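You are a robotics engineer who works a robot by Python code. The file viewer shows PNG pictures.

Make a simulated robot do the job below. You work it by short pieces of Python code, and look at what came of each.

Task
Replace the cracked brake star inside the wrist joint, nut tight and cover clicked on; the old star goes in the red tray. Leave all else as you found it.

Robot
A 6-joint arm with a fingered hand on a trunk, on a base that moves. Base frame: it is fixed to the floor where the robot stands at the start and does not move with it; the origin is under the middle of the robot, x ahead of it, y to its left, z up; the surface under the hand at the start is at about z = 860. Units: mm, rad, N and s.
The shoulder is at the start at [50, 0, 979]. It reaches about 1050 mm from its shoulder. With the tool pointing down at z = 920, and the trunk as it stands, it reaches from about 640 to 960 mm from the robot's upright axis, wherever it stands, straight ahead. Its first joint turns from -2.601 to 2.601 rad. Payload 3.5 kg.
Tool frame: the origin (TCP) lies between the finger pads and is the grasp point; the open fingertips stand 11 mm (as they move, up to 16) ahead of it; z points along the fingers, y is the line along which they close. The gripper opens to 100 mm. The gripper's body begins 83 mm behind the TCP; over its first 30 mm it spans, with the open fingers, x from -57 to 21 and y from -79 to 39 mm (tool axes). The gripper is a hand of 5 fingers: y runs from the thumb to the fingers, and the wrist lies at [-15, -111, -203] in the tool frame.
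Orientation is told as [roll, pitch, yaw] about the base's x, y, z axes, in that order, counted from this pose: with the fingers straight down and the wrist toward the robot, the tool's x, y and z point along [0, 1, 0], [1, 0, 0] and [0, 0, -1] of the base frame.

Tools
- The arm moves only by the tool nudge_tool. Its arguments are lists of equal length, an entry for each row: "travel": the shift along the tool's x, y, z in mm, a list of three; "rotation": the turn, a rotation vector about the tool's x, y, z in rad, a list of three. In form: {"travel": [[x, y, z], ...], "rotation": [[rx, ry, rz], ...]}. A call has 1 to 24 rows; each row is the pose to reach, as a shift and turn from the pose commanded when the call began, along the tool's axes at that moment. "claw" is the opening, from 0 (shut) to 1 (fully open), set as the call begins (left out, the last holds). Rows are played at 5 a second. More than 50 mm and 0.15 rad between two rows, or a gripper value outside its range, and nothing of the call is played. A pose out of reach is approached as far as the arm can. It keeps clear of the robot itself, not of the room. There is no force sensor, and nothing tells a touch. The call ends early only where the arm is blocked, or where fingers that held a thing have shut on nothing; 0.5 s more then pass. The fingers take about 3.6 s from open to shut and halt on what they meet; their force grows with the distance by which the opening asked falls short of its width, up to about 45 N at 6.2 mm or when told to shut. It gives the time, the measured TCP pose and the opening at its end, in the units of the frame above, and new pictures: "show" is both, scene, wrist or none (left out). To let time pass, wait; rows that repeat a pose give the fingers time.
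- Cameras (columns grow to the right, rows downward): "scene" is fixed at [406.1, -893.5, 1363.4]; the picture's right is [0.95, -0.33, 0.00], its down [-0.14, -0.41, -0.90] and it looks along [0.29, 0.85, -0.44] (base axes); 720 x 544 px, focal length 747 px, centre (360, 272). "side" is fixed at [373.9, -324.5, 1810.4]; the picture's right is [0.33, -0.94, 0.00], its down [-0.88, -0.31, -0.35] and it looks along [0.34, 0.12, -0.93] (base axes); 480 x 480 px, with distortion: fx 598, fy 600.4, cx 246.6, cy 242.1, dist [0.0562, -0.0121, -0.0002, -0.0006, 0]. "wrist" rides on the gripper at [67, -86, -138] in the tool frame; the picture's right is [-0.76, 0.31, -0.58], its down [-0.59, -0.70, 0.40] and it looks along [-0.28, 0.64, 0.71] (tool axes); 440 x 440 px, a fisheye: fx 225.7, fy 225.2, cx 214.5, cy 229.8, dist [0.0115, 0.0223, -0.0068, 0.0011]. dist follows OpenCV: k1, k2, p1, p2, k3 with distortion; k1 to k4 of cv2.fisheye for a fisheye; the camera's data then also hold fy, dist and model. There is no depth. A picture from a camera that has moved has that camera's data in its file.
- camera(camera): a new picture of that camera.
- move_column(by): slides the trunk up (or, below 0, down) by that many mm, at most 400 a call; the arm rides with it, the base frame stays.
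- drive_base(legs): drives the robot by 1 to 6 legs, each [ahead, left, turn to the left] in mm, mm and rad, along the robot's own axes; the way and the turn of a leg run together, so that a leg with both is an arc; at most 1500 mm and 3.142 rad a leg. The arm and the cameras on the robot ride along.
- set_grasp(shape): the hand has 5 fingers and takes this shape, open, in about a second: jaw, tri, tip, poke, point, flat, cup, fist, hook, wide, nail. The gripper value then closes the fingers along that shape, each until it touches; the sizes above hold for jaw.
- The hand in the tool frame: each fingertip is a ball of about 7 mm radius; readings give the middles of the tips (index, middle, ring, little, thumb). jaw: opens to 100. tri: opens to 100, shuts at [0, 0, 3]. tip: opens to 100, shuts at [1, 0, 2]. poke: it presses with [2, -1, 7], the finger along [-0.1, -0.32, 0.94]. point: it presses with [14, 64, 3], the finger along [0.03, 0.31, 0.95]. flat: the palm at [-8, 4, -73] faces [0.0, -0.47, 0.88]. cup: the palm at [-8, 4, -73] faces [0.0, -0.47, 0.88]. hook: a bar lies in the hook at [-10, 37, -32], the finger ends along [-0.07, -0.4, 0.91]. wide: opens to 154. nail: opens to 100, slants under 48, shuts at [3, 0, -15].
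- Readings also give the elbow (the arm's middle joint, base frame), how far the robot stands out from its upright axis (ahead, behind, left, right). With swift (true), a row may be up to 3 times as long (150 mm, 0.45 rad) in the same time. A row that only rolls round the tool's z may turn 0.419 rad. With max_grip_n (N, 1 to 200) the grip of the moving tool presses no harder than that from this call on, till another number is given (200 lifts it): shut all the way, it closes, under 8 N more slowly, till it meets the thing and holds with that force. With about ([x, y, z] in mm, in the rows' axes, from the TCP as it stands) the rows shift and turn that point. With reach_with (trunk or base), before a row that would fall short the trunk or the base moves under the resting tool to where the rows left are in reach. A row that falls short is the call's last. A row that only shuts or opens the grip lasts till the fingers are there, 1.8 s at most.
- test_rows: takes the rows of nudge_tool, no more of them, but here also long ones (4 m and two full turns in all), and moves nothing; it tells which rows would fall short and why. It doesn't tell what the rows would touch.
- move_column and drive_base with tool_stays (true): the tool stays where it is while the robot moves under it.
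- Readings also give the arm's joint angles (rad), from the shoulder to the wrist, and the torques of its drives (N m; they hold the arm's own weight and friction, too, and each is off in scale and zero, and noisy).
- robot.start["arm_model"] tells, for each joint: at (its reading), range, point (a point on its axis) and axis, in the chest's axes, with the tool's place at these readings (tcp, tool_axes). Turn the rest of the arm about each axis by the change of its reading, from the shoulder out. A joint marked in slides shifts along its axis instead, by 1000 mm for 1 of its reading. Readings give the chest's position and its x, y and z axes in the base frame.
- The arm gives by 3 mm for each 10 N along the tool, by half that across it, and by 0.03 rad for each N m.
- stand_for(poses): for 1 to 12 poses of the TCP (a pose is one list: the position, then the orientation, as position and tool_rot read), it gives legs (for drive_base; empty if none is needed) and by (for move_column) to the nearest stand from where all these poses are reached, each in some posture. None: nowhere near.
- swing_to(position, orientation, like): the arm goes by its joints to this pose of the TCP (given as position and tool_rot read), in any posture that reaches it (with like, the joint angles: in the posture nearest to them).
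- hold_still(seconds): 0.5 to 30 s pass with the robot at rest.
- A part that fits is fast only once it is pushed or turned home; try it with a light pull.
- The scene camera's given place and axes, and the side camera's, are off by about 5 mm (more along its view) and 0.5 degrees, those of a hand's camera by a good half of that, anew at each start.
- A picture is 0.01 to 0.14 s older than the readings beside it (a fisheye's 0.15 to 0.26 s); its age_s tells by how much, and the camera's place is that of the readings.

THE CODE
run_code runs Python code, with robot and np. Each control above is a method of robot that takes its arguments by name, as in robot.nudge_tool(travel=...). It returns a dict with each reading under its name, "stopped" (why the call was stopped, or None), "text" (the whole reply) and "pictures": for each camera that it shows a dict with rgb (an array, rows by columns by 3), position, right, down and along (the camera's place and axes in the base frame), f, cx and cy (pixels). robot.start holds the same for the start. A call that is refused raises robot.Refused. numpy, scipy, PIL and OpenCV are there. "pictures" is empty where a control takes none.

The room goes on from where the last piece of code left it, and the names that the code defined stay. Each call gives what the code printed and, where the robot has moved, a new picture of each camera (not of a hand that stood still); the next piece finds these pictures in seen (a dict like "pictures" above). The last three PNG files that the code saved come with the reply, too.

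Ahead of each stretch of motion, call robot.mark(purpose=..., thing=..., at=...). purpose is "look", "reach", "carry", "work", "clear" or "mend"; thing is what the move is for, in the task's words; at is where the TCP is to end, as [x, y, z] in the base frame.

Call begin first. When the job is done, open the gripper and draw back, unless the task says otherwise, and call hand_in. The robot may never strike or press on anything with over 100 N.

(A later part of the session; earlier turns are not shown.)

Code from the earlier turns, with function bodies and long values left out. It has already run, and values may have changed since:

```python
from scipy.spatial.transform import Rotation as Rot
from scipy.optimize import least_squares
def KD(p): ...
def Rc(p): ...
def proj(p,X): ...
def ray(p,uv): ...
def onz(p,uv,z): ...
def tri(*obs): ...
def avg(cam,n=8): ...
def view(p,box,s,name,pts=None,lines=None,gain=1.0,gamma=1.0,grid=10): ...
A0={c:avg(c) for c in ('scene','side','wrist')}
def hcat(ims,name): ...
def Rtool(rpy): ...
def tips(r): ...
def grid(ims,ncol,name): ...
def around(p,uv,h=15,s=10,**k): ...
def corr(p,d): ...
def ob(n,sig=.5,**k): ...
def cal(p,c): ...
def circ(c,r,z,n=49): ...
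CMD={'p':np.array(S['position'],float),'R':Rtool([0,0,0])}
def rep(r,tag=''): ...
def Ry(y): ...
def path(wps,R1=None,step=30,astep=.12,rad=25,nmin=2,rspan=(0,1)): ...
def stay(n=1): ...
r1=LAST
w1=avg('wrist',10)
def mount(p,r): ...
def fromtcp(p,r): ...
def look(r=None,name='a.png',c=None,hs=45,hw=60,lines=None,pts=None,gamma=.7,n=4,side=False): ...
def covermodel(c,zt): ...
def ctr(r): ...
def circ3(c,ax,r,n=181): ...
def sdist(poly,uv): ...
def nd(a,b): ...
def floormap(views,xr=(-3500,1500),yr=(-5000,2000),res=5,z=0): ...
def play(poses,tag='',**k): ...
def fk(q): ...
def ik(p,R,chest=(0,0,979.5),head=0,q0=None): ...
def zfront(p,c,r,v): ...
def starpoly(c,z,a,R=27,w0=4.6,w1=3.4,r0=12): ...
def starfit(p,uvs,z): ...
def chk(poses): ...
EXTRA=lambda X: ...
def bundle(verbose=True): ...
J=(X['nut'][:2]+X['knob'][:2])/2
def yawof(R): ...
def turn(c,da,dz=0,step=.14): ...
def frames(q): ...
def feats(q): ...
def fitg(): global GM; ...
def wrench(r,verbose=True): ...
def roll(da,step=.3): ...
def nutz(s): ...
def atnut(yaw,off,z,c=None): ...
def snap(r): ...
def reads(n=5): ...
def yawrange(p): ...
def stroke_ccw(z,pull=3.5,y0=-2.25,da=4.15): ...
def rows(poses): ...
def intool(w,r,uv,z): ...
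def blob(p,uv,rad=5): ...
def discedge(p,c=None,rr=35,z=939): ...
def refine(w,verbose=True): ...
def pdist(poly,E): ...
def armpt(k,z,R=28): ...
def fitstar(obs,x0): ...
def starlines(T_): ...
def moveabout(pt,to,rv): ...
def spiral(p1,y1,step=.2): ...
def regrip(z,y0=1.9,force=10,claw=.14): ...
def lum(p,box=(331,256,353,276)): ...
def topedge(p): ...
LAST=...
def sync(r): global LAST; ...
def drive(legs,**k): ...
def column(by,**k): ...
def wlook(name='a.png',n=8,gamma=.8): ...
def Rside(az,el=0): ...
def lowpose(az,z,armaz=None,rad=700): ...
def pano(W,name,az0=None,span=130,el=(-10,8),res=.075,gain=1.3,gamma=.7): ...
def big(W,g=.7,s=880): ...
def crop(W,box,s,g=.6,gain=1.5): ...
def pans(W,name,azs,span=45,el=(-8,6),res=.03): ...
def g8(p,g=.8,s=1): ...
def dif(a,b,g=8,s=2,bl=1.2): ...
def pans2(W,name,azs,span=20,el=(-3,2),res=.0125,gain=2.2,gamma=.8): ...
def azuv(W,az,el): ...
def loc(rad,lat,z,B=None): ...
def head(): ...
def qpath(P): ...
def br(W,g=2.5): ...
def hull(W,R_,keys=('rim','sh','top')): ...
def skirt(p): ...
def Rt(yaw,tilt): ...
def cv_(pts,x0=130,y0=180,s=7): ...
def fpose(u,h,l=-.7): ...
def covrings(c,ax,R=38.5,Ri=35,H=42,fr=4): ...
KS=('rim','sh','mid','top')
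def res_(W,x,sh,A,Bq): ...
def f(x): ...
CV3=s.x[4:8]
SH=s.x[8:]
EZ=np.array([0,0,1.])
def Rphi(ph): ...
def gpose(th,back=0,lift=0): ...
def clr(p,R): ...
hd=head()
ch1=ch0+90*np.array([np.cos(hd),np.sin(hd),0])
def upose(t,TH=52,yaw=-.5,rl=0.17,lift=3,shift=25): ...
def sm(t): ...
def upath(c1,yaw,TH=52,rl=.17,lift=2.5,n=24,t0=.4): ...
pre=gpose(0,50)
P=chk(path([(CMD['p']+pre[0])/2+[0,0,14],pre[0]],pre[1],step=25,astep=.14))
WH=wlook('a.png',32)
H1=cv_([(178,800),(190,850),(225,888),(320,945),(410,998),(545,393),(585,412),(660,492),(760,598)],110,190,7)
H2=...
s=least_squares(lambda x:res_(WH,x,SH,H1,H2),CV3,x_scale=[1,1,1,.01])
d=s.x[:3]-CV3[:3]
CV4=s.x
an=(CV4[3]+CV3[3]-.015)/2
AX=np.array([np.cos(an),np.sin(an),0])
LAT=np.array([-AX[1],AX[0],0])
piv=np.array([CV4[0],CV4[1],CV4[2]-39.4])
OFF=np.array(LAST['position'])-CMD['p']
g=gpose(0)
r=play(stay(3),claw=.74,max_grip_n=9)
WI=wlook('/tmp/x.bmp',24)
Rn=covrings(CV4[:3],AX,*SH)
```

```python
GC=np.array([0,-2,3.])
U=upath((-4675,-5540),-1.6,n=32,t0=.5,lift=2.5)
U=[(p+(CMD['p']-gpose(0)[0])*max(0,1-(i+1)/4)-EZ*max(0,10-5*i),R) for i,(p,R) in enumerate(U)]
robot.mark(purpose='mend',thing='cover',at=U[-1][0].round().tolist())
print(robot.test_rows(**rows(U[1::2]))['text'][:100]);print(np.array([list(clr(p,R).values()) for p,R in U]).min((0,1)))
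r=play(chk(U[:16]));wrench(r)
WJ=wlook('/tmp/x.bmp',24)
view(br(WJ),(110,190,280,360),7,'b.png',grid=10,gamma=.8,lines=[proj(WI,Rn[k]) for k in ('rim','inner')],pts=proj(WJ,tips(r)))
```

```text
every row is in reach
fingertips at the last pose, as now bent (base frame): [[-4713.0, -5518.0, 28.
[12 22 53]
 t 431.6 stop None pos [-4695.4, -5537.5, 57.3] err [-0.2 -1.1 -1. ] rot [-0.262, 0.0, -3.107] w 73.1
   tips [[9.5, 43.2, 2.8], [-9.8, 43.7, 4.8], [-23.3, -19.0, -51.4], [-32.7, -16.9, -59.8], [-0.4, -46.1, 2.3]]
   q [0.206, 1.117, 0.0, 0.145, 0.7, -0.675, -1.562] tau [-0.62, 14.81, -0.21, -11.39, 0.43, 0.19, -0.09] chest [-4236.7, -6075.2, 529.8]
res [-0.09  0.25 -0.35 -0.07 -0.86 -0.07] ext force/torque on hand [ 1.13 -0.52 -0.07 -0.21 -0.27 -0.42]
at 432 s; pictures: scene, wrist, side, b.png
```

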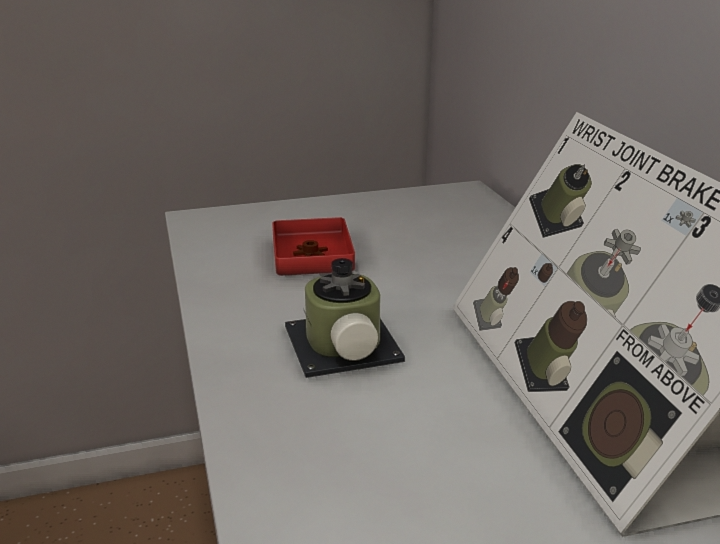

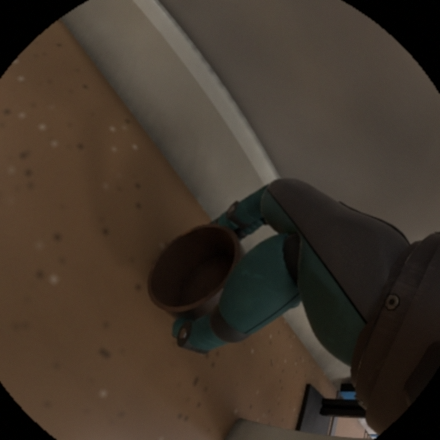

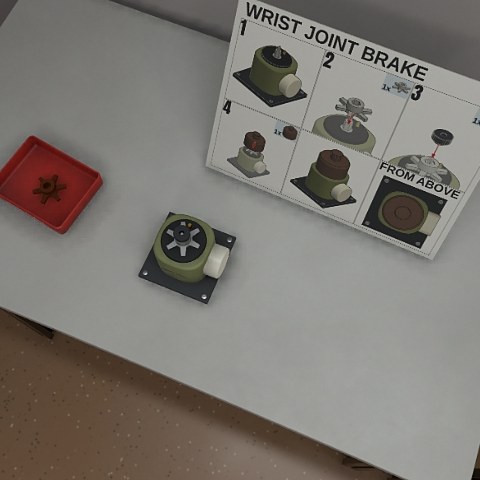

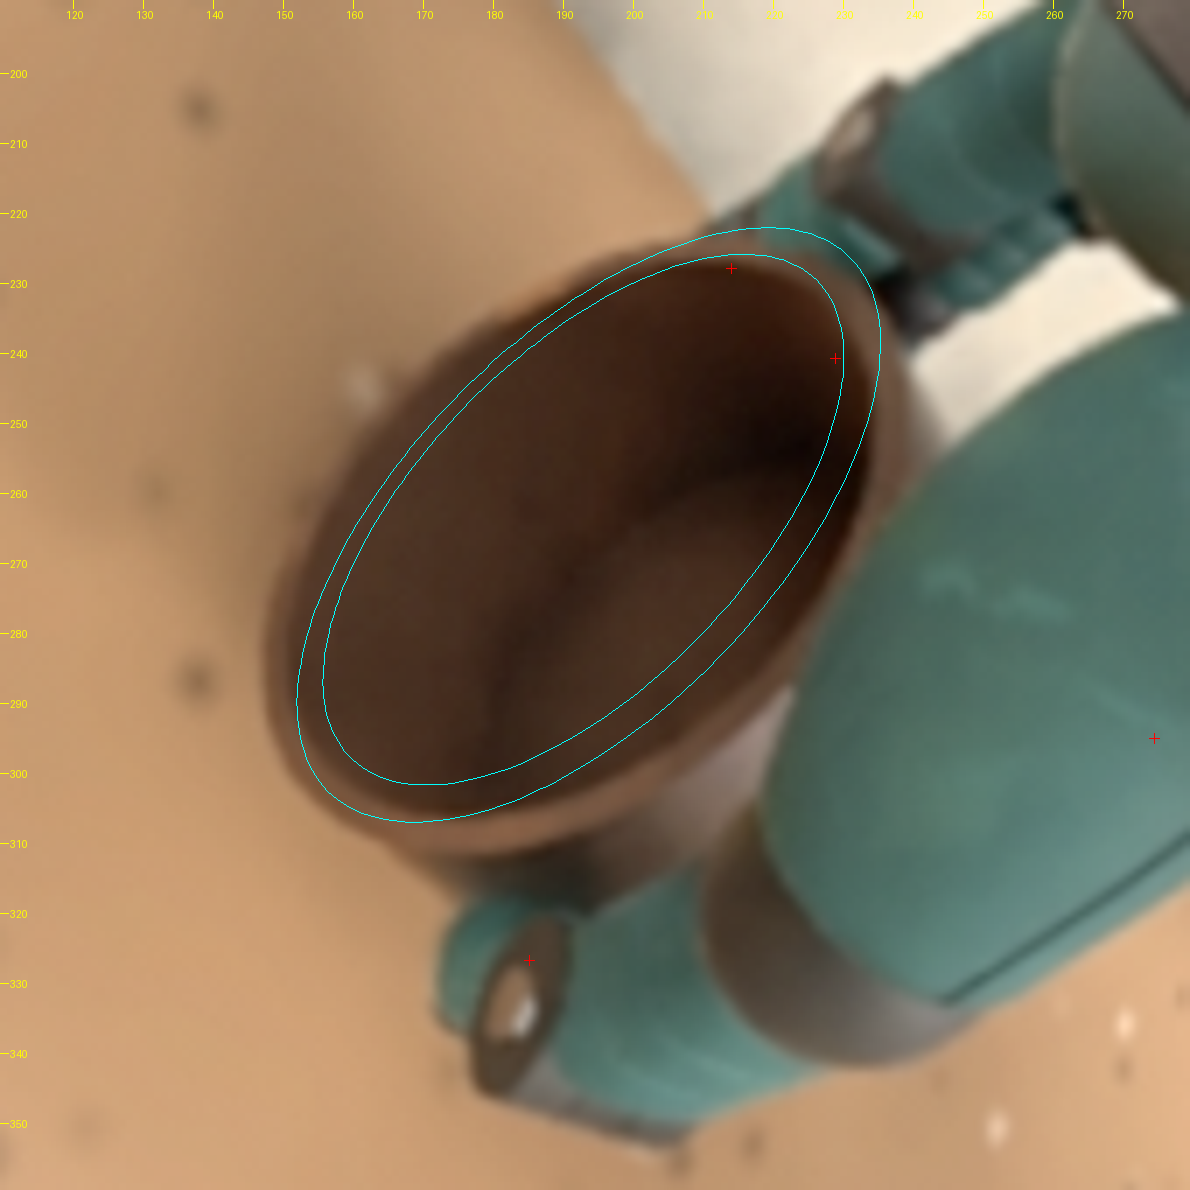

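```python
J1=cv_([(263,650),(280,740),(330,810),(280,550),(340,460),(430,375),(540,298),(640,250),(730,235),(820,255),(885,320)],110,190,7)
J2=cv_([(300,720),(350,785),(430,815),(530,808),(640,765),(740,685),(815,590),(862,490),(872,400),(850,320),(790,272),(720,259)],110,190,7)
def toolcam(W,r):
    Rm=Rtool(r['tool_rot']);q=dict(W);q['position']=Rm.T@(np.array(W['position'])-r['position'])
    for k in('right','down','along'):q[k]=Rm.T@np.array(W[k])
    return q
TC=toolcam(WJ,LAST)
def axv(a,b): return np.array([-np.cos(a)*np.cos(b),np.sin(b),np.sin(a)*np.cos(b)])
def fith(A,Bq,x0):
    def f(x):
        R_=covrings(x[:3],axv(*x[3:]),*SH);return np.r_[pdist(hull(TC,R_,KS),A),pdist(hull(TC,R_,('inner',)),Bq)]
    s=least_squares(f,x0,x_scale=[1,1,1,.01,.01]);print(s.x,np.degrees(s.x[3:]),np.abs(s.fun).max());return s.x
XH=fith(J1,J2,[18,-2,-2,.5,0])
a=axv(*XH[3:]);Rm=Rtool(LAST['tool_rot'])
for t in np.array(LAST['fingertips']):
    d=t-XH[:3];print(round(d@a,1),round(np.linalg.norm(d-(d@a)*a),1))
Rw=covrings(LAST['position']+Rm@XH[:3],Rm@a,*SH);print(Rm@a,{k:v[:,2].min().round(1) for k,v in Rw.items()})
view(br(WJ),(110,190,280,360),6,'b.png',grid=10,gamma=.8,lines=[proj(WJ,Rw[k]) for k in ('rim','inner','sh')])
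print(LAST['text'])
```

```text
[18.57 -4.54 -4.05  0.43  0.04] [24.45  2.06] 1.5181081453865959
12.8 47.4
31.2 47.3
18.0 62.3
23.1 73.2
18.4 42.3
[-0.07  0.98 -0.16] {'rim': np.float64(17.5), 'inner': np.float64(21.6), 'sh': np.float64(11.7), 'mid': np.float64(12.9), 'top': np.float64(17.3), 'lip': np.float64(32.3), 'knob': np.float64(32.1)}
time: 431.6
position: [-4695.4, -5537.5, 57.3]
tool_rot: [-0.262, 0.0, -3.107]
grip_width: 73.1
shape: tri
fingertips: [[9.5, 43.2, 2.8], [-9.8, 43.7, 4.8], [-23.3, -19.0, -51.4], [-32.7, -16.9, -59.8], [-0.4, -46.1, 2.3]]
joint angles: [0.206, 1.117, 0.0, 0.145, 0.7, -0.675, -1.562]
joint torques: [-0.62, 14.81, -0.21, -11.39, 0.43, 0.19, -0.09]
elbow: [-4532.6, -5648.9, 301.8]
joints allow a turn about the tool's z of: [0.524, -2.094]
trunk travel left (down, up): [-26.0, 684.0]
robot x, y, heading: [-4236.5, -6073.8, 2.367]
stands out: [757.0, 342.0, 310.0, 310.0]
chest position: [-4236.7, -6075.2, 529.8]
chest axes: [[-0.7128, 0.7014, 0.0006], [-0.7014, -0.7128, -0.0004], [0.0001, -0.0007, 1.0]]
at 432 s; pictures: b.png
```

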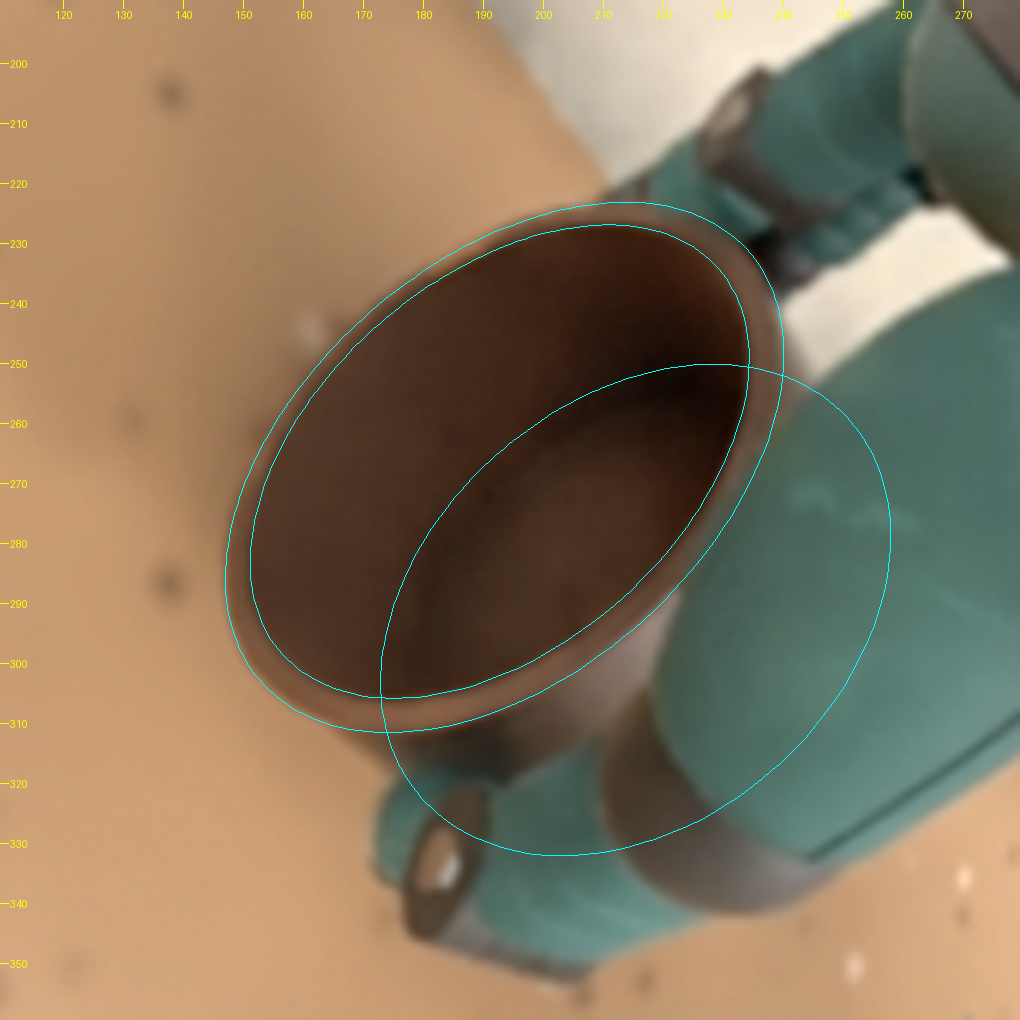

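```python
an2=an-1.6;AX=np.array([np.cos(an2),np.sin(an2),0]);LAT=np.array([-AX[1],AX[0],0]);ZF=piv[2]
cc=np.array([-4675,-5550,ZF+39.6]);R1=Rphi(np.radians(29));tg=cc-R1@np.array([0,-2,3.3])
robot.mark(purpose='mend',thing='cover',at=tg.round().tolist())
r=play(chk(path([tg+[0,0,13],tg],R1,step=12,astep=.13,rad=10,rspan=(0,.8))));wrench(r)
r=play(stay(1),claw=.86)
WK=wlook('/tmp/x.bmp',24);piv=np.r_[cc[:2],ZF]-19*AX;Rn=covrings(piv+39.4*EZ,AX,*SH)
view(br(WK),(110,190,280,360),7,'b.png',grid=10,gamma=.8,lines=[proj(WK,Rn[k]) for k in ('rim','inner')],pts=proj(WK,tips(r)))
```

```text
t 433.7 stop None pos [-4679.8, -5553.2, 43.3] err [-2.3 -2.8  1.3] rot [-0.507, -0.004, 2.642] w 73.4
   tips [[9.5, 43.2, 2.8], [-9.8, 43.7, 4.8], [-23.3, -19.0, -51.4], [-32.7, -16.9, -59.8], [-0.6, -46.6, 3.2]]
   q [0.021, 1.026, 0.0, 0.106, -0.677, -0.309, 0.103] tau [-0.26, 11.63, -0.5, -10.48, 0.0, 0.27, -0.11] chest [-4236.6, -6075.5, 529.9]
res [ 0.27 -1.49  2.58 -0.01 -0.15 -0.08] ext force/torque on hand [-1.02  0.7   3.24  0.   -0.01 -0.11]
 t 435.2 stop None pos [-4679.3, -5552.2, 42.0] err [-1.8 -1.8  0. ] rot [-0.507, -0.002, 2.644] w 88.0
   tips [[8.9, 48.8, 1.2], [-9.0, 49.6, 3.6], [-23.4, -17.4, -43.0], [-33.5, -15.9, -51.2], [-0.3, -51.7, 3.2]]
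   q [0.023, 1.023, 0.0, 0.106, -0.681, -0.307, 0.105] tau [-0.58, 13.74, -0.22, -13.84, -0.24, 0.58, -0.04] chest [-4236.7, -6075.3, 529.8]
at 435 s; pictures: scene, wrist, side, b.png
```

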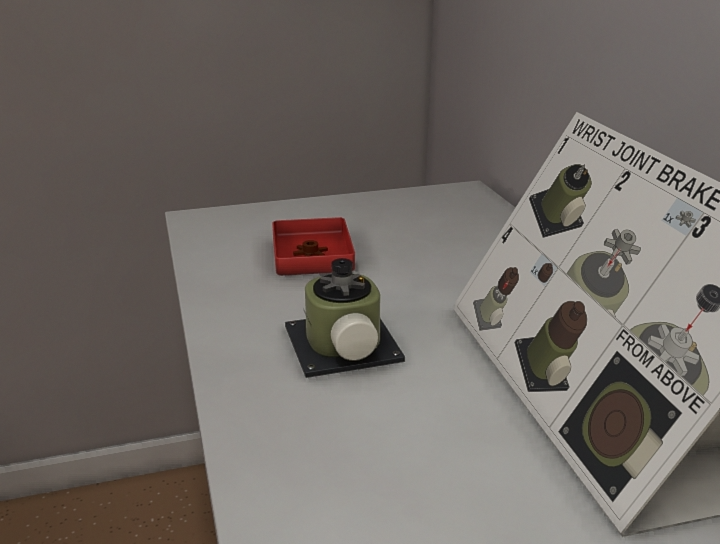

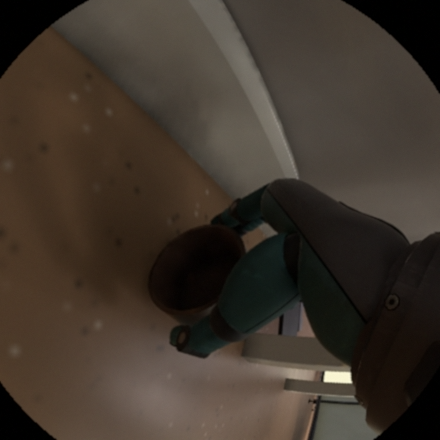

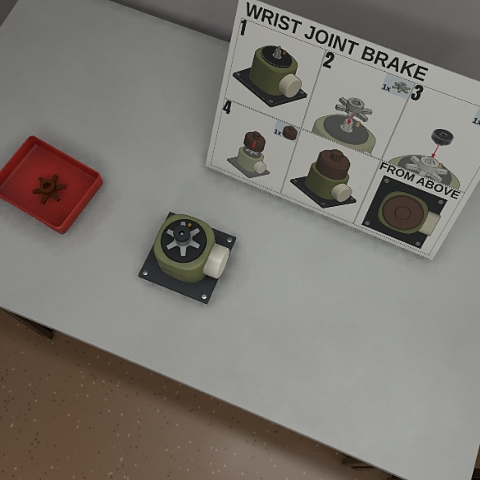

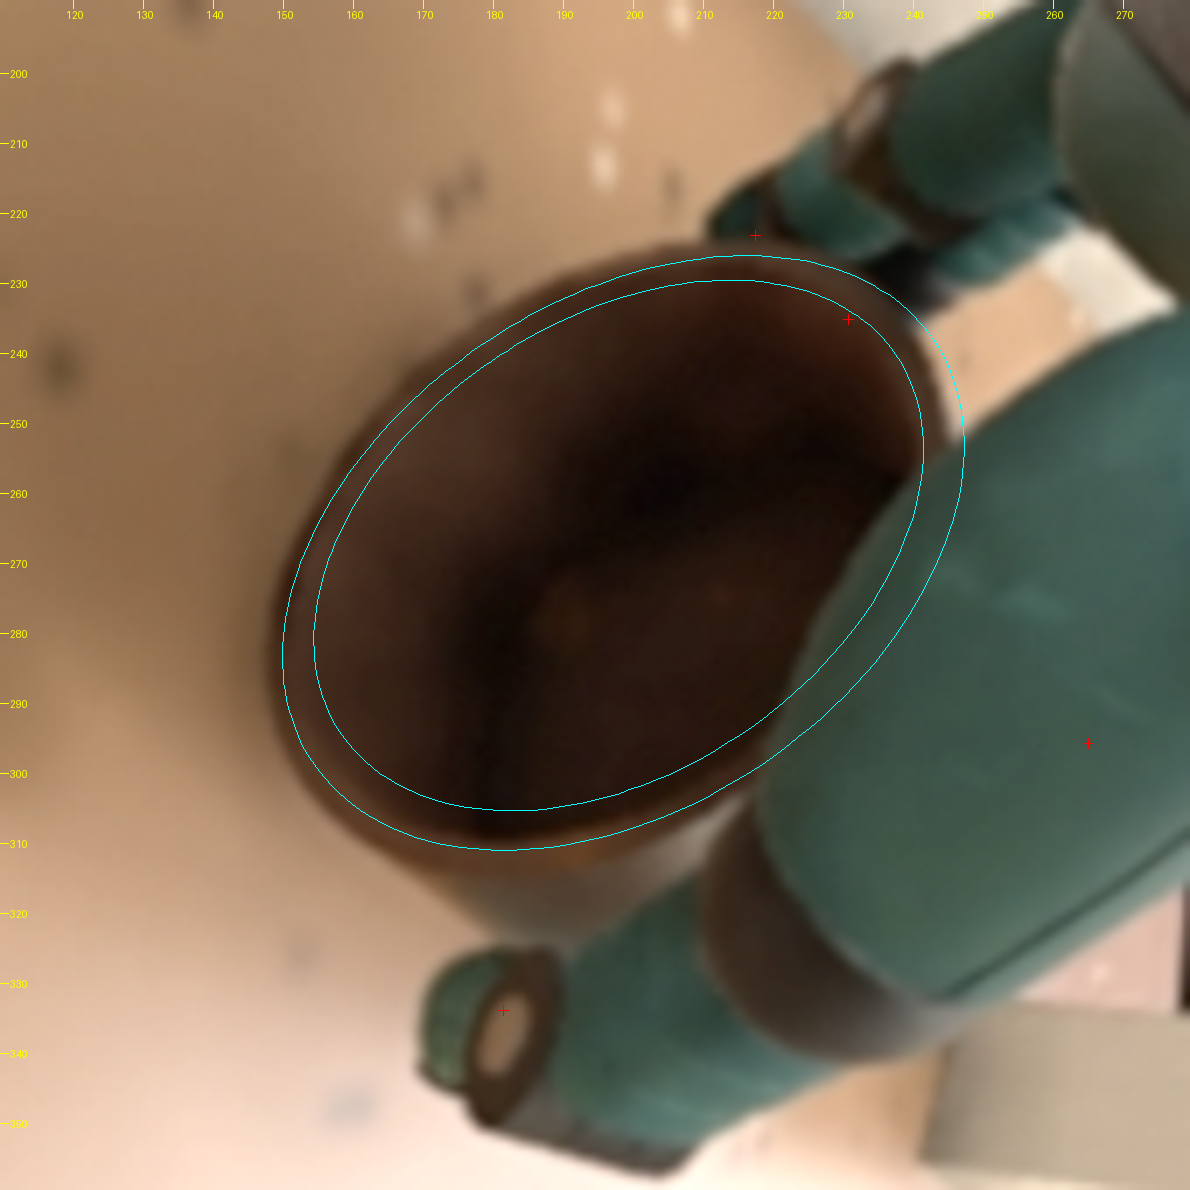

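```python
K1=cv_([(264,650),(280,745),(325,815),(283,560),(335,460),(420,370),(520,300),(630,255),(740,238),(820,252),(900,305),(937,375)],110,190,7)
K2=cv_([(305,730),(350,793),(420,830),(510,840),(610,822),(700,783)],110,190,7)
s=least_squares(lambda x:res_(WK,x,SH,K1,K2),np.r_[piv+39.4*EZ,an2],x_scale=[1,1,1,.01]);d=s.x[:3]-piv-39.4*EZ;print(s.x,np.degrees([s.x[3],an2]),np.abs(s.fun).max(),d@AX,d@LAT,d[2])
assert np.linalg.norm(d)<7
an3=(s.x[3]+an2)/2;AX=np.array([np.cos(an3),np.sin(an3),0]);LAT=np.array([-AX[1],AX[0],0]);piv=s.x[:3]-39.4*EZ;piv[2]=np.clip(piv[2],-.5,.7)
OFF=np.array(LAST['position'])-CMD['p'];PH0=np.radians(-18);GC=np.array([0,-1.2,3.])
def gpose(th,lift=0,u=25):
    h=39.4;c=piv+(u*np.cos(th)-h*np.sin(th)*.3)*AX+(u*np.sin(th)+h*np.cos(th)+lift)*EZ
    R=Rphi(PH0+th);return (c-R@GC-OFF,R)
g=gpose(0);P=path([g[0]],g[1],astep=.12);P2=[gpose(np.radians(t),3) for t in range(6,76,6)]
print(qpath(P+P2)[::2]);print(np.array([list(clr(p,R).values()) for p,R in P+P2]).min((0,1)))
chk(P+P2)
robot.mark(purpose='mend',thing='cover',at=g[0].round().tolist())
r=play(P)
WL=wlook('/tmp/x.bmp',24);Rn=covrings(piv+39.4*EZ,AX,*SH)
view(br(WL),(110,190,280,360),7,'b.png',grid=10,gamma=.8,lines=[proj(WL,Rn[k]) for k in ('rim','sh','top')],pts=proj(WL,tips(r)))
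print([np.round(((t-piv)@AX,(t-piv)@LAT,t[2]-piv[2]),1) for t in tips(LAST)[[0,1,4]]])
```

```text
[-4682.5  -5571.4     39.87     1.13] [64.96 61.1 ] 0.6754212517852582 -3.361207171568201 -3.7738224186507088 0.9687072091006641
[[ 0.04  1.03  0.    0.11 -0.53 -0.31 -0.03  1.  ]
 [ 0.1   1.06  0.    0.11 -0.01 -0.35 -0.48  1.  ]
 [ 0.18  1.08  0.    0.12  0.44 -0.5  -0.83  1.  ]
 [ 0.26  1.09  0.    0.14  0.67 -0.68 -0.96  1.  ]
 [ 0.31  1.09  0.    0.16  0.79 -0.82 -1.    1.  ]
 [ 0.29  1.1   0.    0.15  0.75 -0.77 -0.98  1.  ]
 [ 0.22  1.1   0.    0.13  0.56 -0.59 -0.91  1.  ]
 [ 0.14  1.08  0.    0.11  0.26 -0.43 -0.71  1.  ]
 [ 0.05  1.05  0.    0.09 -0.31 -0.32 -0.24  1.  ]
 [-0.04  1.01  0.    0.09 -1.05 -0.34  0.4   1.  ]
 [-0.12  0.95  0.    0.1  -1.51 -0.49  0.77  1.  ]]
[ 54  30 108]
 t 437.7 stop None pos [-4671.0, -5548.4, 43.0] err [-1.  -2.4  0.3] rot [0.317, 0.0, 2.673] w 87.6
   tips [[8.9, 48.8, 1.2], [-9.0, 49.6, 3.6], [-25.0, -16.2, -39.3], [-34.0, -15.7, -48.5], [-0.2, -51.7, 2.6]]
   q [0.316, 1.091, 0.0, 0.169, 0.82, -0.857, -1.0] tau [0.14, 14.37, 0.07, -12.12, 0.52, -0.07, -0.17] chest [-4236.6, -6075.2, 529.7]
[array([16.8, 49. , 44.2]), array([33. , 49.8, 36.3]), array([ 25.2, -51.5,  40. ])]
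at 438 s; pictures: scene, wrist, side, b.png
```

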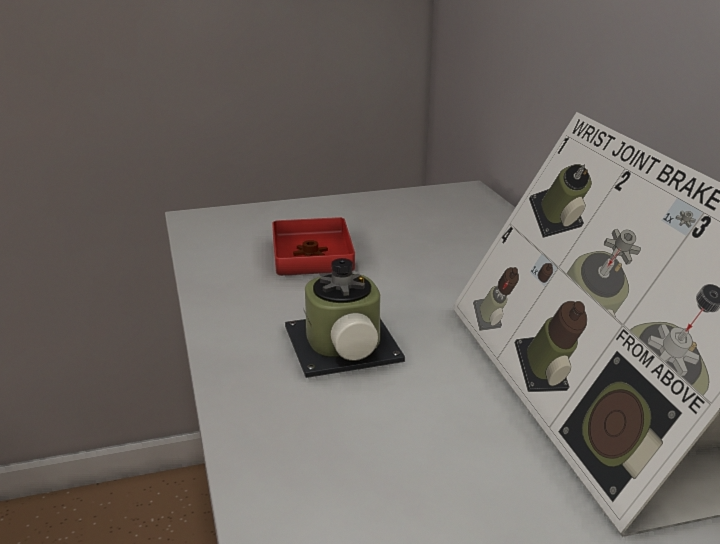

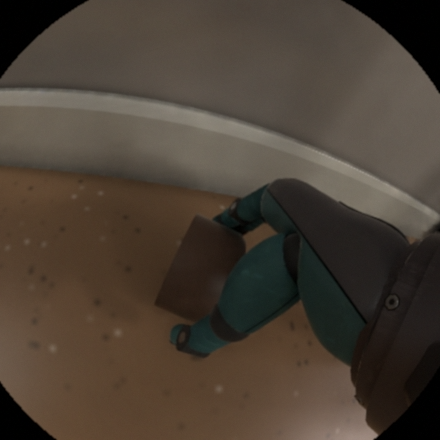

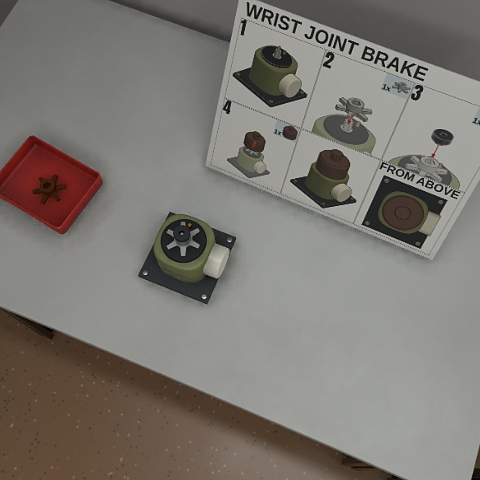

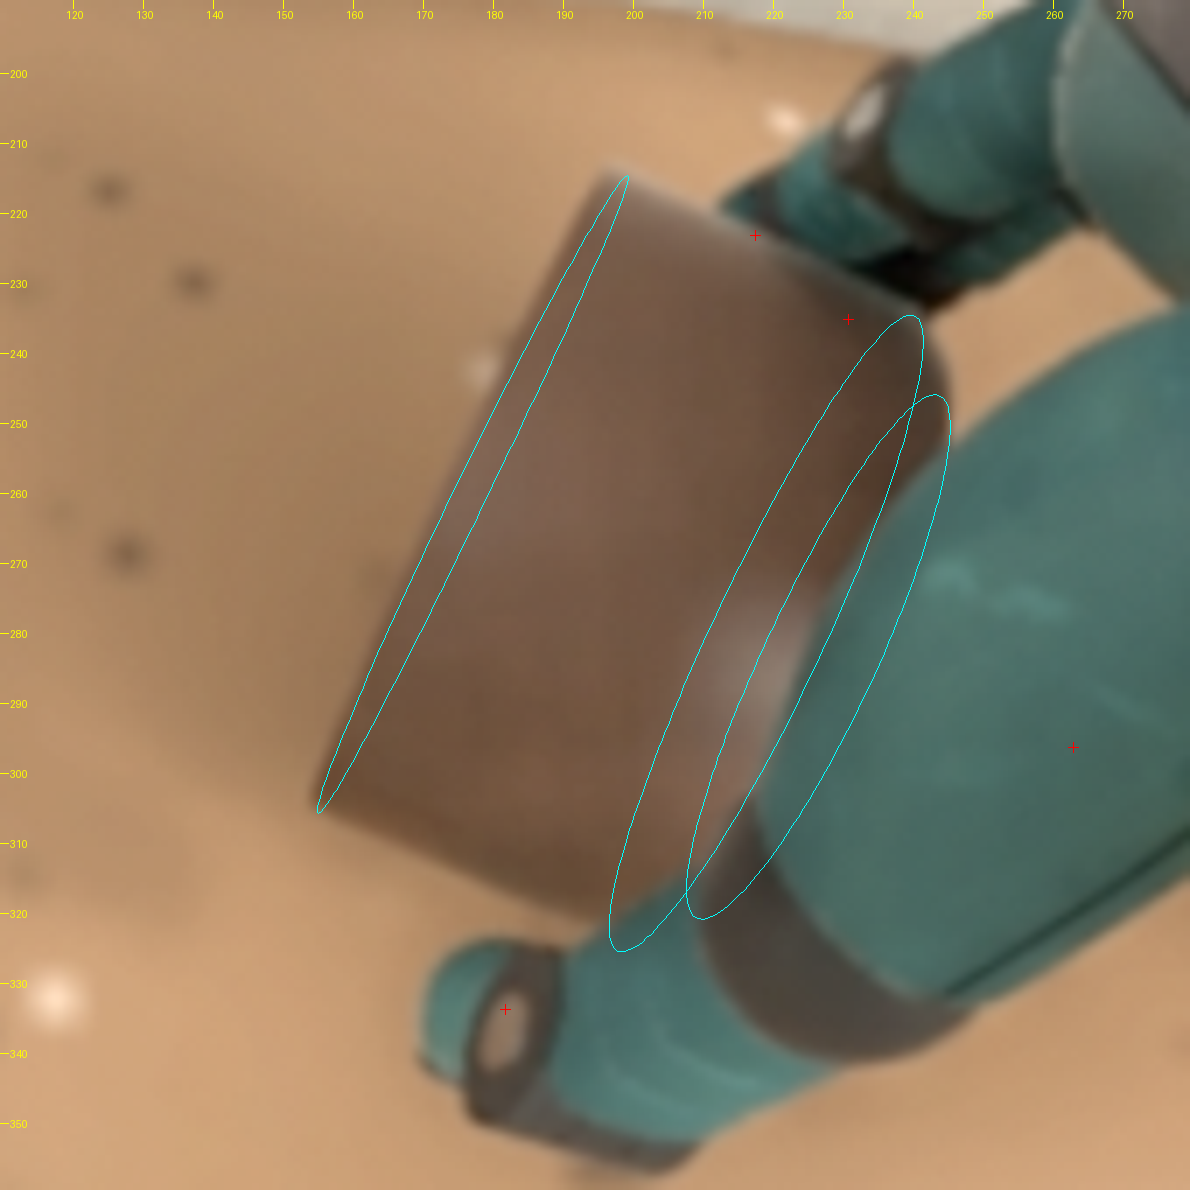

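```python
robot.mark(purpose='mend',thing='cover',at=P2[-1][0].round().tolist())
r=play([(CMD['p']-1.3*AX+1.2*LAT-.6*EZ,CMD['R'])]*3,claw=.715,max_grip_n=10)
P2=[gpose(np.radians(72*sm(t)),3+4*np.sin(np.pi*t)) for t in np.arange(1,14)/13]
r=play(chk(P2));wrench(r)
WM=wlook('/tmp/x.bmp',16)
th=np.radians(72);ax=np.cos(th)*AX+np.sin(th)*EZ;c=np.array(r['position'])+Rtool(r['tool_rot'])@GC-25*ax;Rn=covrings(c,ax,*SH)
view(br(WM),(110,190,280,360),7,'b.png',grid=10,gamma=.8,lines=[proj(WM,Rn[k]) for k in ('rim','sh','top')],pts=proj(WM,tips(r)));print(Rn['rim'][:,2].min())
```

```text
t 438.8 stop None pos [-4672.5, -5547.1, 41.6] err [-0.8 -0.5 -0.5] rot [0.317, 0.0, 2.673] w 72.8
   tips [[9.2, 41.3, 3.8], [-8.9, 42.7, 4.6], [-23.3, -17.2, -42.9], [-33.3, -16.2, -51.0], [-0.4, -46.5, 3.2]]
   q [0.312, 1.089, 0.0, 0.171, 0.822, -0.853, -0.998] tau [-0.74, 15.21, -0.18, -11.95, 0.53, 0.0, -0.09] chest [-4236.6, -6075.2, 529.7]
 t 441.9 stop None pos [-4684.8, -5575.7, 41.7] err [-0.3 -1.3  0.5] rot [-0.939, -0.004, 2.67] w 70.1
   tips [[9.3, 41.0, 3.0], [-9.1, 42.8, 4.4], [-22.5, -18.0, -49.3], [-31.9, -16.8, -57.4], [-0.4, -46.5, 3.2]]
   q [-0.155, 0.922, 0.0, 0.113, -1.653, -0.581, 0.871] tau [0.05, 13.32, -0.39, -16.18, -0.55, -0.51, -0.11] chest [-4236.8, -6075.4, 529.8]
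res [ 0.58  1.04 -0.93 -0.37  2.02  0.17] ext force/torque on hand [-0.49 -0.86 -0.18 -0.88  0.3  -1.54]
3.9567600641067866
at 442 s; pictures: scene, wrist, side, b.png
```

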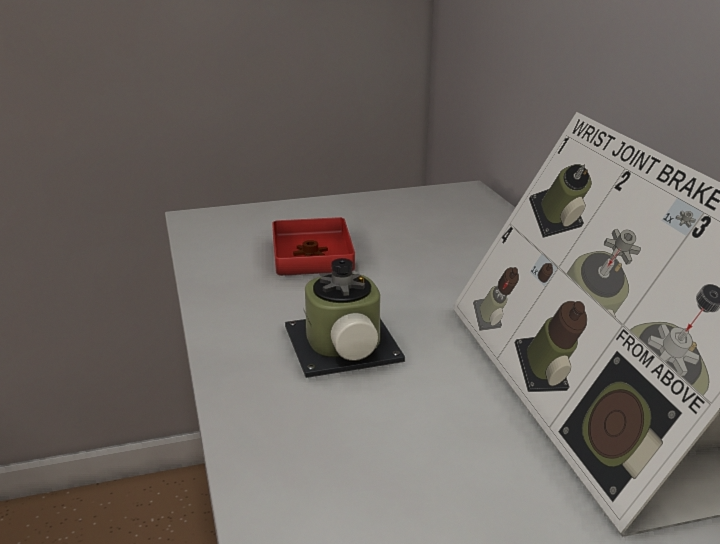

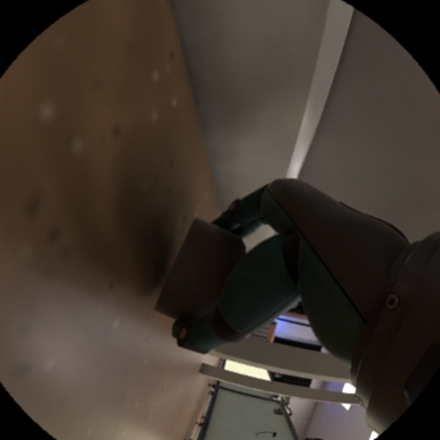

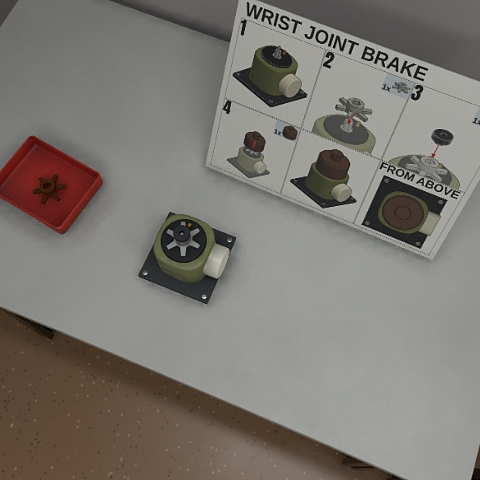

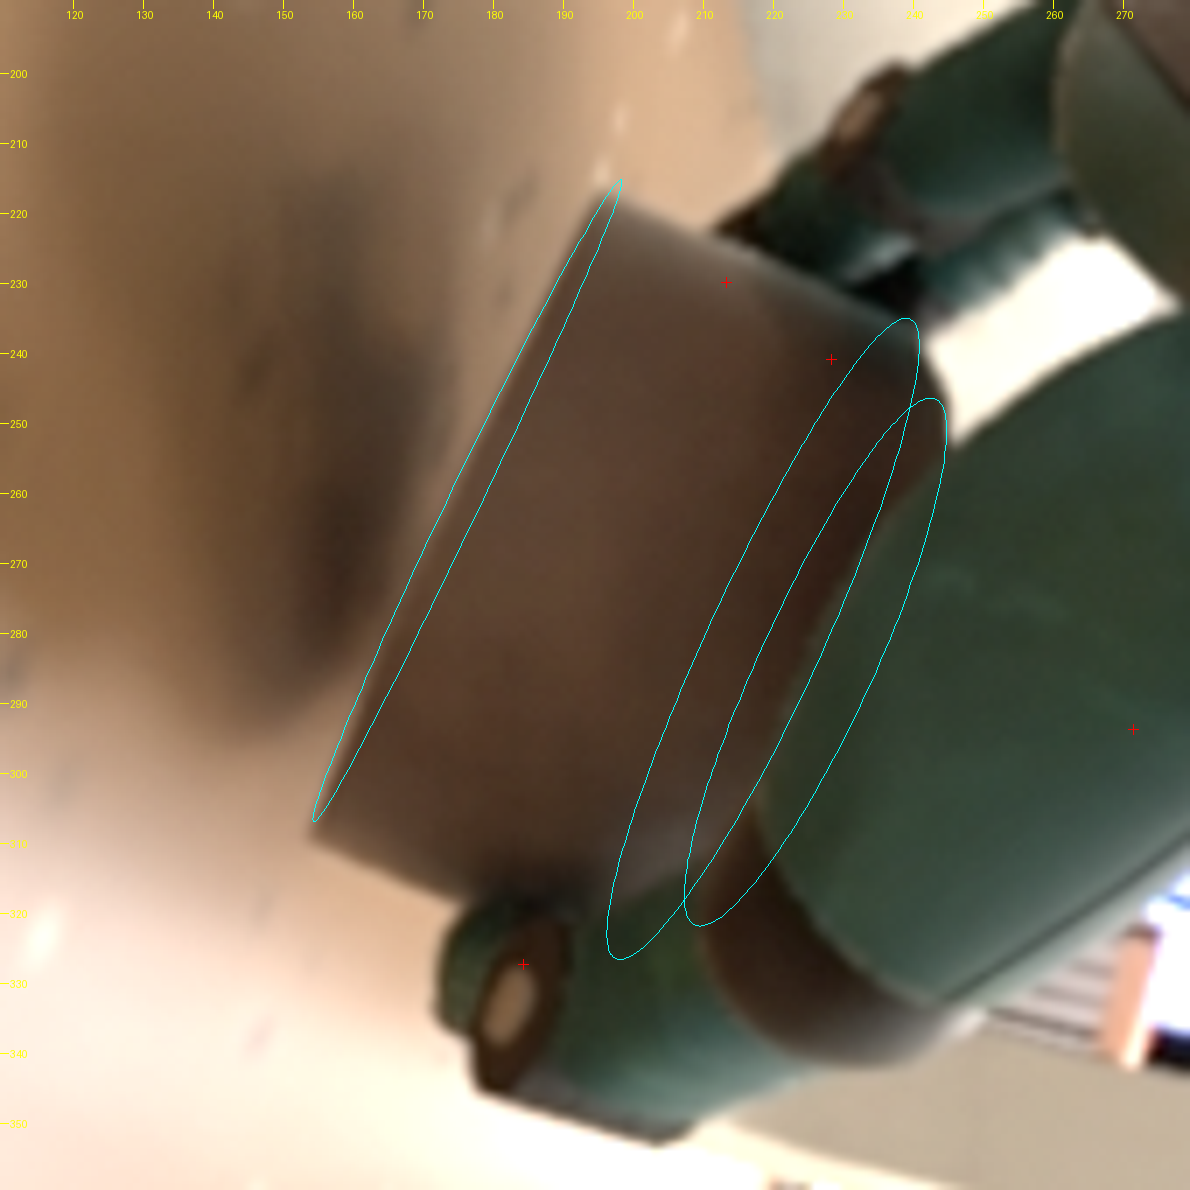

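```python
r=play(chk([gpose(np.radians(75),1.5),gpose(np.radians(78),0),gpose(np.radians(79),-.6)]))
r=play(stay(1),claw=.87)
cc=np.array(r['position'])+Rtool(r['tool_rot'])@np.array([0,-2.5,3])-5*AX
YK=2.67
tg=np.r_[cc[:2],80]-OFF
robot.mark(purpose='mend',thing='cover',at=tg.round().tolist())
r=play(chk(path([tg],Ry(YK),astep=.14)))
WN=wlook('/tmp/x.bmp',32);Rn=covrings(np.r_[cc[:2],0],EZ,*SH)
view(br(WN),(110,190,280,360),7,'b.png',grid=10,gamma=.8,lines=[proj(WN,Rn[k]) for k in ('rim','sh','knob')],pts=proj(WN,tips(r)))
view(br(WN),(110,190,280,360),7,'c.png',grid=10,gamma=.8)
```

```text
t 443.0 stop None pos [-4686.4, -5578.2, 34.0] err [-0.3 -0.7  0.6] rot [-1.064, -0.005, 2.67] w 70.8
   tips [[9.7, 42.0, 3.0], [-9.1, 42.8, 4.4], [-23.0, -18.6, -52.2], [-32.0, -16.8, -58.9], [-0.4, -46.5, 3.2]]
   q [-0.192, 0.881, 0.0, 0.129, -1.78, -0.696, 0.937] tau [-0.28, 12.97, -0.06, -16.39, -0.57, -0.6, -0.06] chest [-4236.8, -6075.4, 529.8]
 t 444.5 stop None pos [-4686.4, -5578.2, 34.0] err [-0.3 -0.7  0.6] rot [-1.064, -0.005, 2.67] w 89.4
   tips [[9.1, 49.9, 2.4], [-8.3, 50.7, 4.1], [-23.0, -17.6, -42.2], [-32.0, -16.1, -49.8], [-0.2, -52.0, 2.8]]
   q [-0.192, 0.883, 0.0, 0.129, -1.778, -0.695, 0.937] tau [-0.51, 12.62, 0.1, -16.27, -0.6, -0.71, -0.03] chest [-4236.8, -6075.5, 529.8]
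 t 447.1 stop None pos [-4685.1, -5581.4, 79.8] err [-1.6 -1.7 -0.2] rot [0.005, -0.003, 2.671] w 81.6
   tips [[9.1, 49.9, 2.4], [-8.3, 50.7, 4.1], [-23.0, -17.1, -40.5], [-33.4, -15.6, -48.5], [-0.2, -52.0, 2.8]]
   q [0.166, 1.124, 0.0, 0.098, 0.52, -0.595, -0.829] tau [-0.41, 13.57, 0.03, -10.85, 0.27, 0.41, -0.07] chest [-4236.7, -6075.3, 529.8]
at 447 s; pictures: scene, wrist, side, b.png, c.png
```

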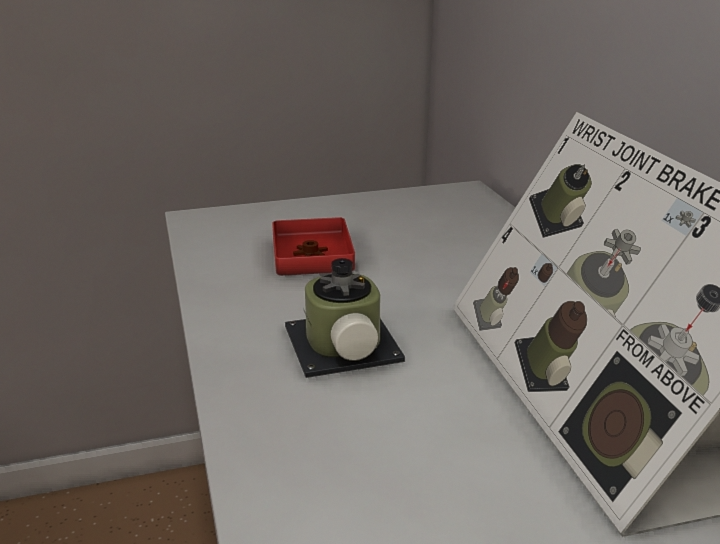

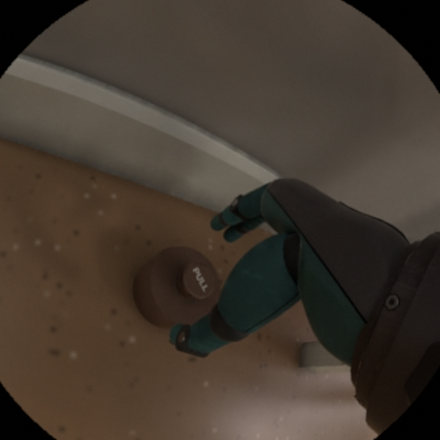

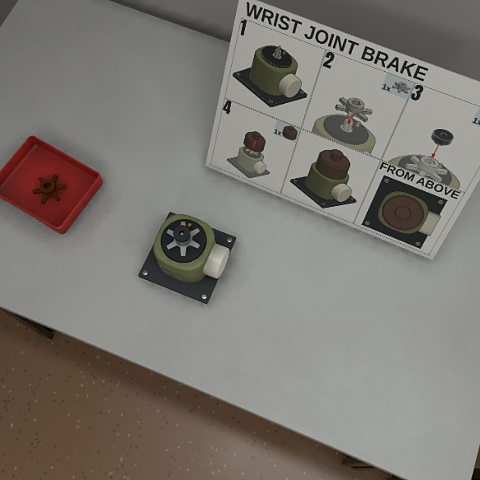

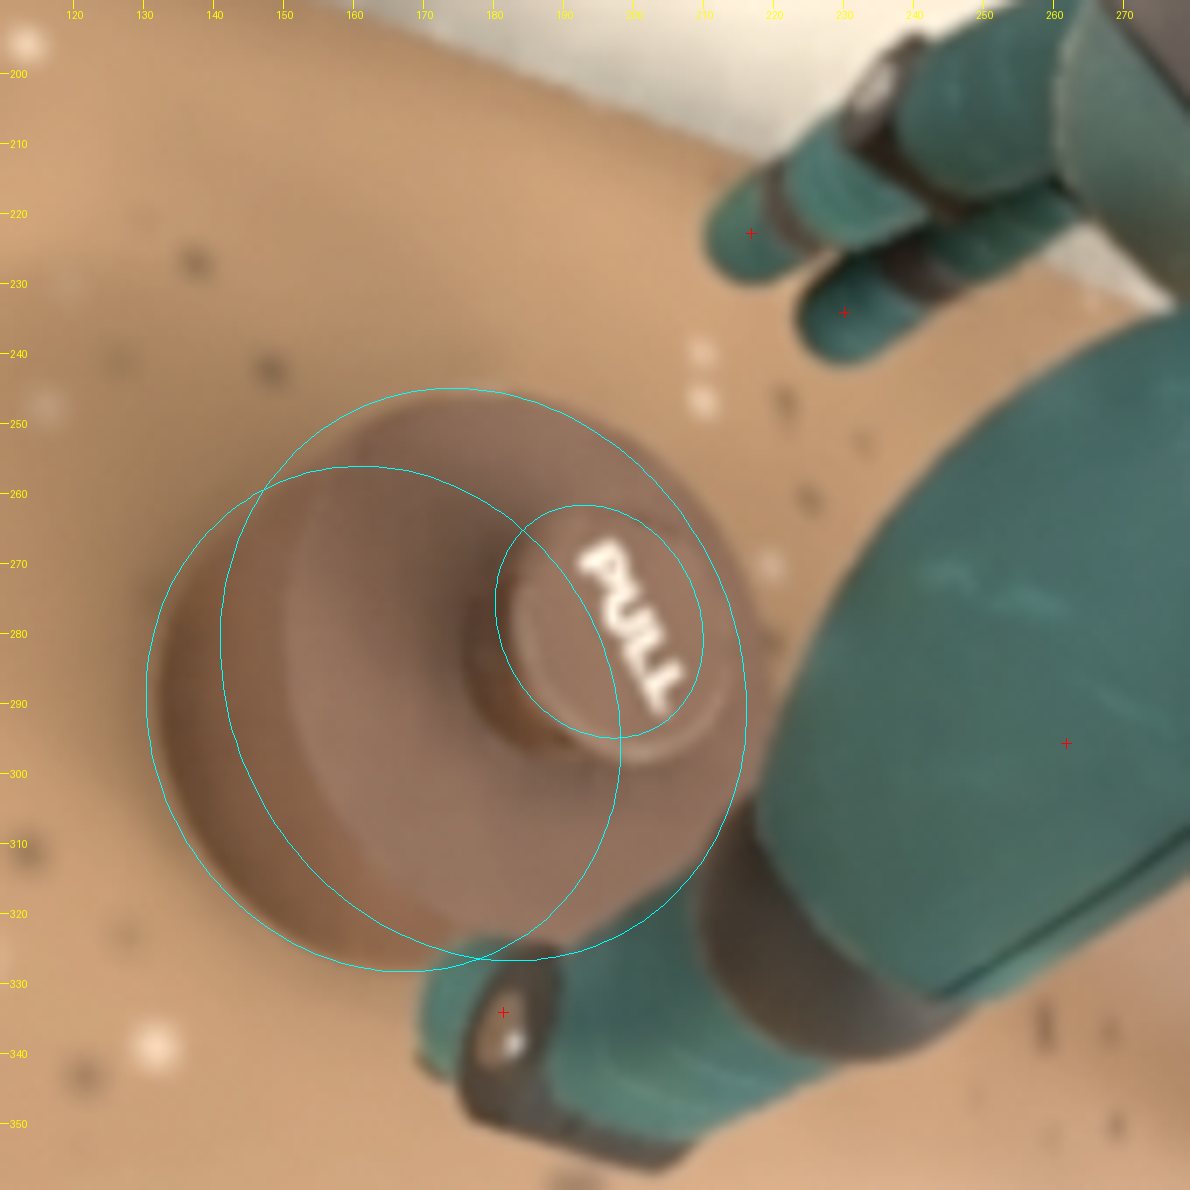

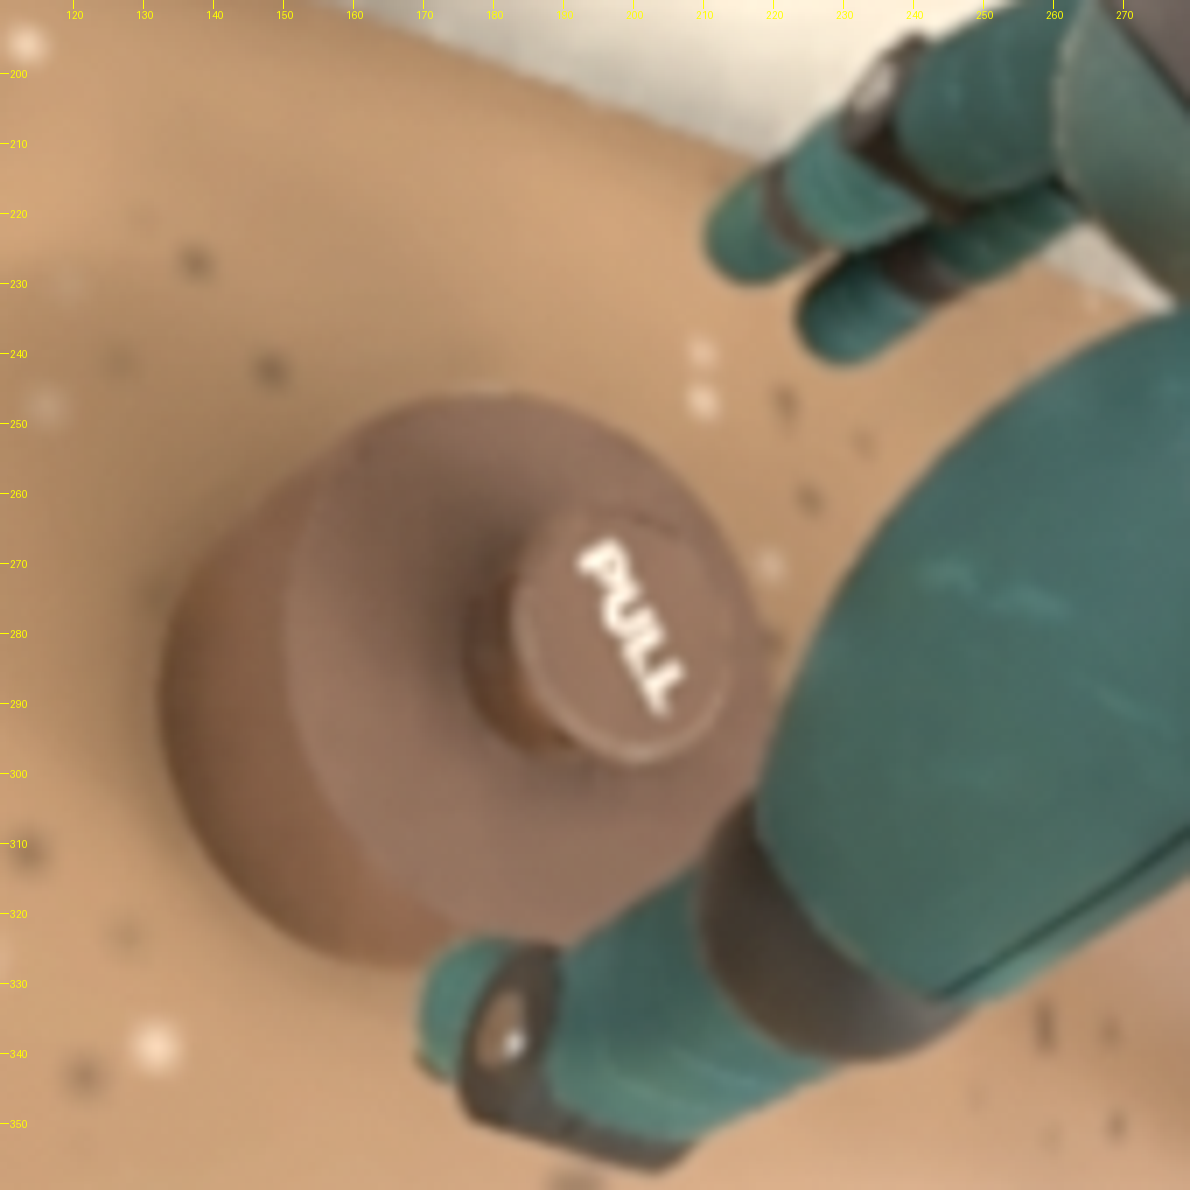

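```python
N1=cv_([(157,700),(175,795),(225,880),(300,945),(385,972),(170,615),(210,545),(280,483),(370,420),(430,397),(520,393),(600,418),(680,475),(745,575),(772,670)],110,190,7)
N2=cv_([(507,620),(520,690),(570,745),(640,765),(700,745),(730,690),(680,535),(620,510)],110,190,7)
def f(x):
    R_=covrings(x[:3],EZ,*SH);R_['k1']=circ3(x[:3]+EZ*x[3],EZ,x[4]);R_['k2']=circ3(x[:3]+EZ*(x[3]-2),EZ,x[4])
    return np.r_[pdist(hull(WN,R_,KS),N1),pdist(hull(WN,R_,('k1','k2')),N2),(x[2]-.3)/1.5,proj(WN,(x[:3]+EZ*(x[3]+1.2))[None])[0]-cv_([(630,628)],110,190,7)[0]]
s=least_squares(f,np.r_[cc[:2],0,60,15]);print(s.x,s.fun.round(1));KN=s.x
print('in tool',Rtool(LAST['tool_rot']).T@(KN[:3]+52*EZ-LAST['position']))
def mean_pos(n=6): return np.mean([robot.camera(camera='wrist')['pictures']['wrist']['position'] for i in range(n)],0)
print(WN['position'],robot.camera(camera='wrist')['pictures']['wrist']['position'])
W1=cal(fromtcp(w1,r1),'wrist');Rn=covrings(np.r_[J,938.6],EZ,*SH)
view(W1,(110,220,240,350),8,'b.png',grid=10,gamma=.8,lines=[proj(W1,Rn[k]) for k in ('rim','sh','knob')])
S0=cal(A0['scene'],'scene');view(S0,(295,225,390,315),11,'a.png',gamma=.7,lines=[proj(S0,Rn[k]) for k in ('rim','sh','top','knob')]+[proj(S0,circ(J,12.5,981.3))])
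```

```text
[-4683.83 -5579.73     2.17    61.14    15.82] [ 0.6  0.2 -0.2 -0.3 -0.8  0.9  0.9  0.5 -0.2  0.2  0.7  0.6  0.6  0.1  0.  -1.  -0.   0.2  0.6  1.1  0.2 -0.3 -0.9  1.2  0.2 -0.3]
in tool [-2.19 -0.45 25.62]
[-4637.1  -5677.58   219.  ] [-4637.1 -5679.1   217.3]
at 447 s; pictures: b.png, a.png
```

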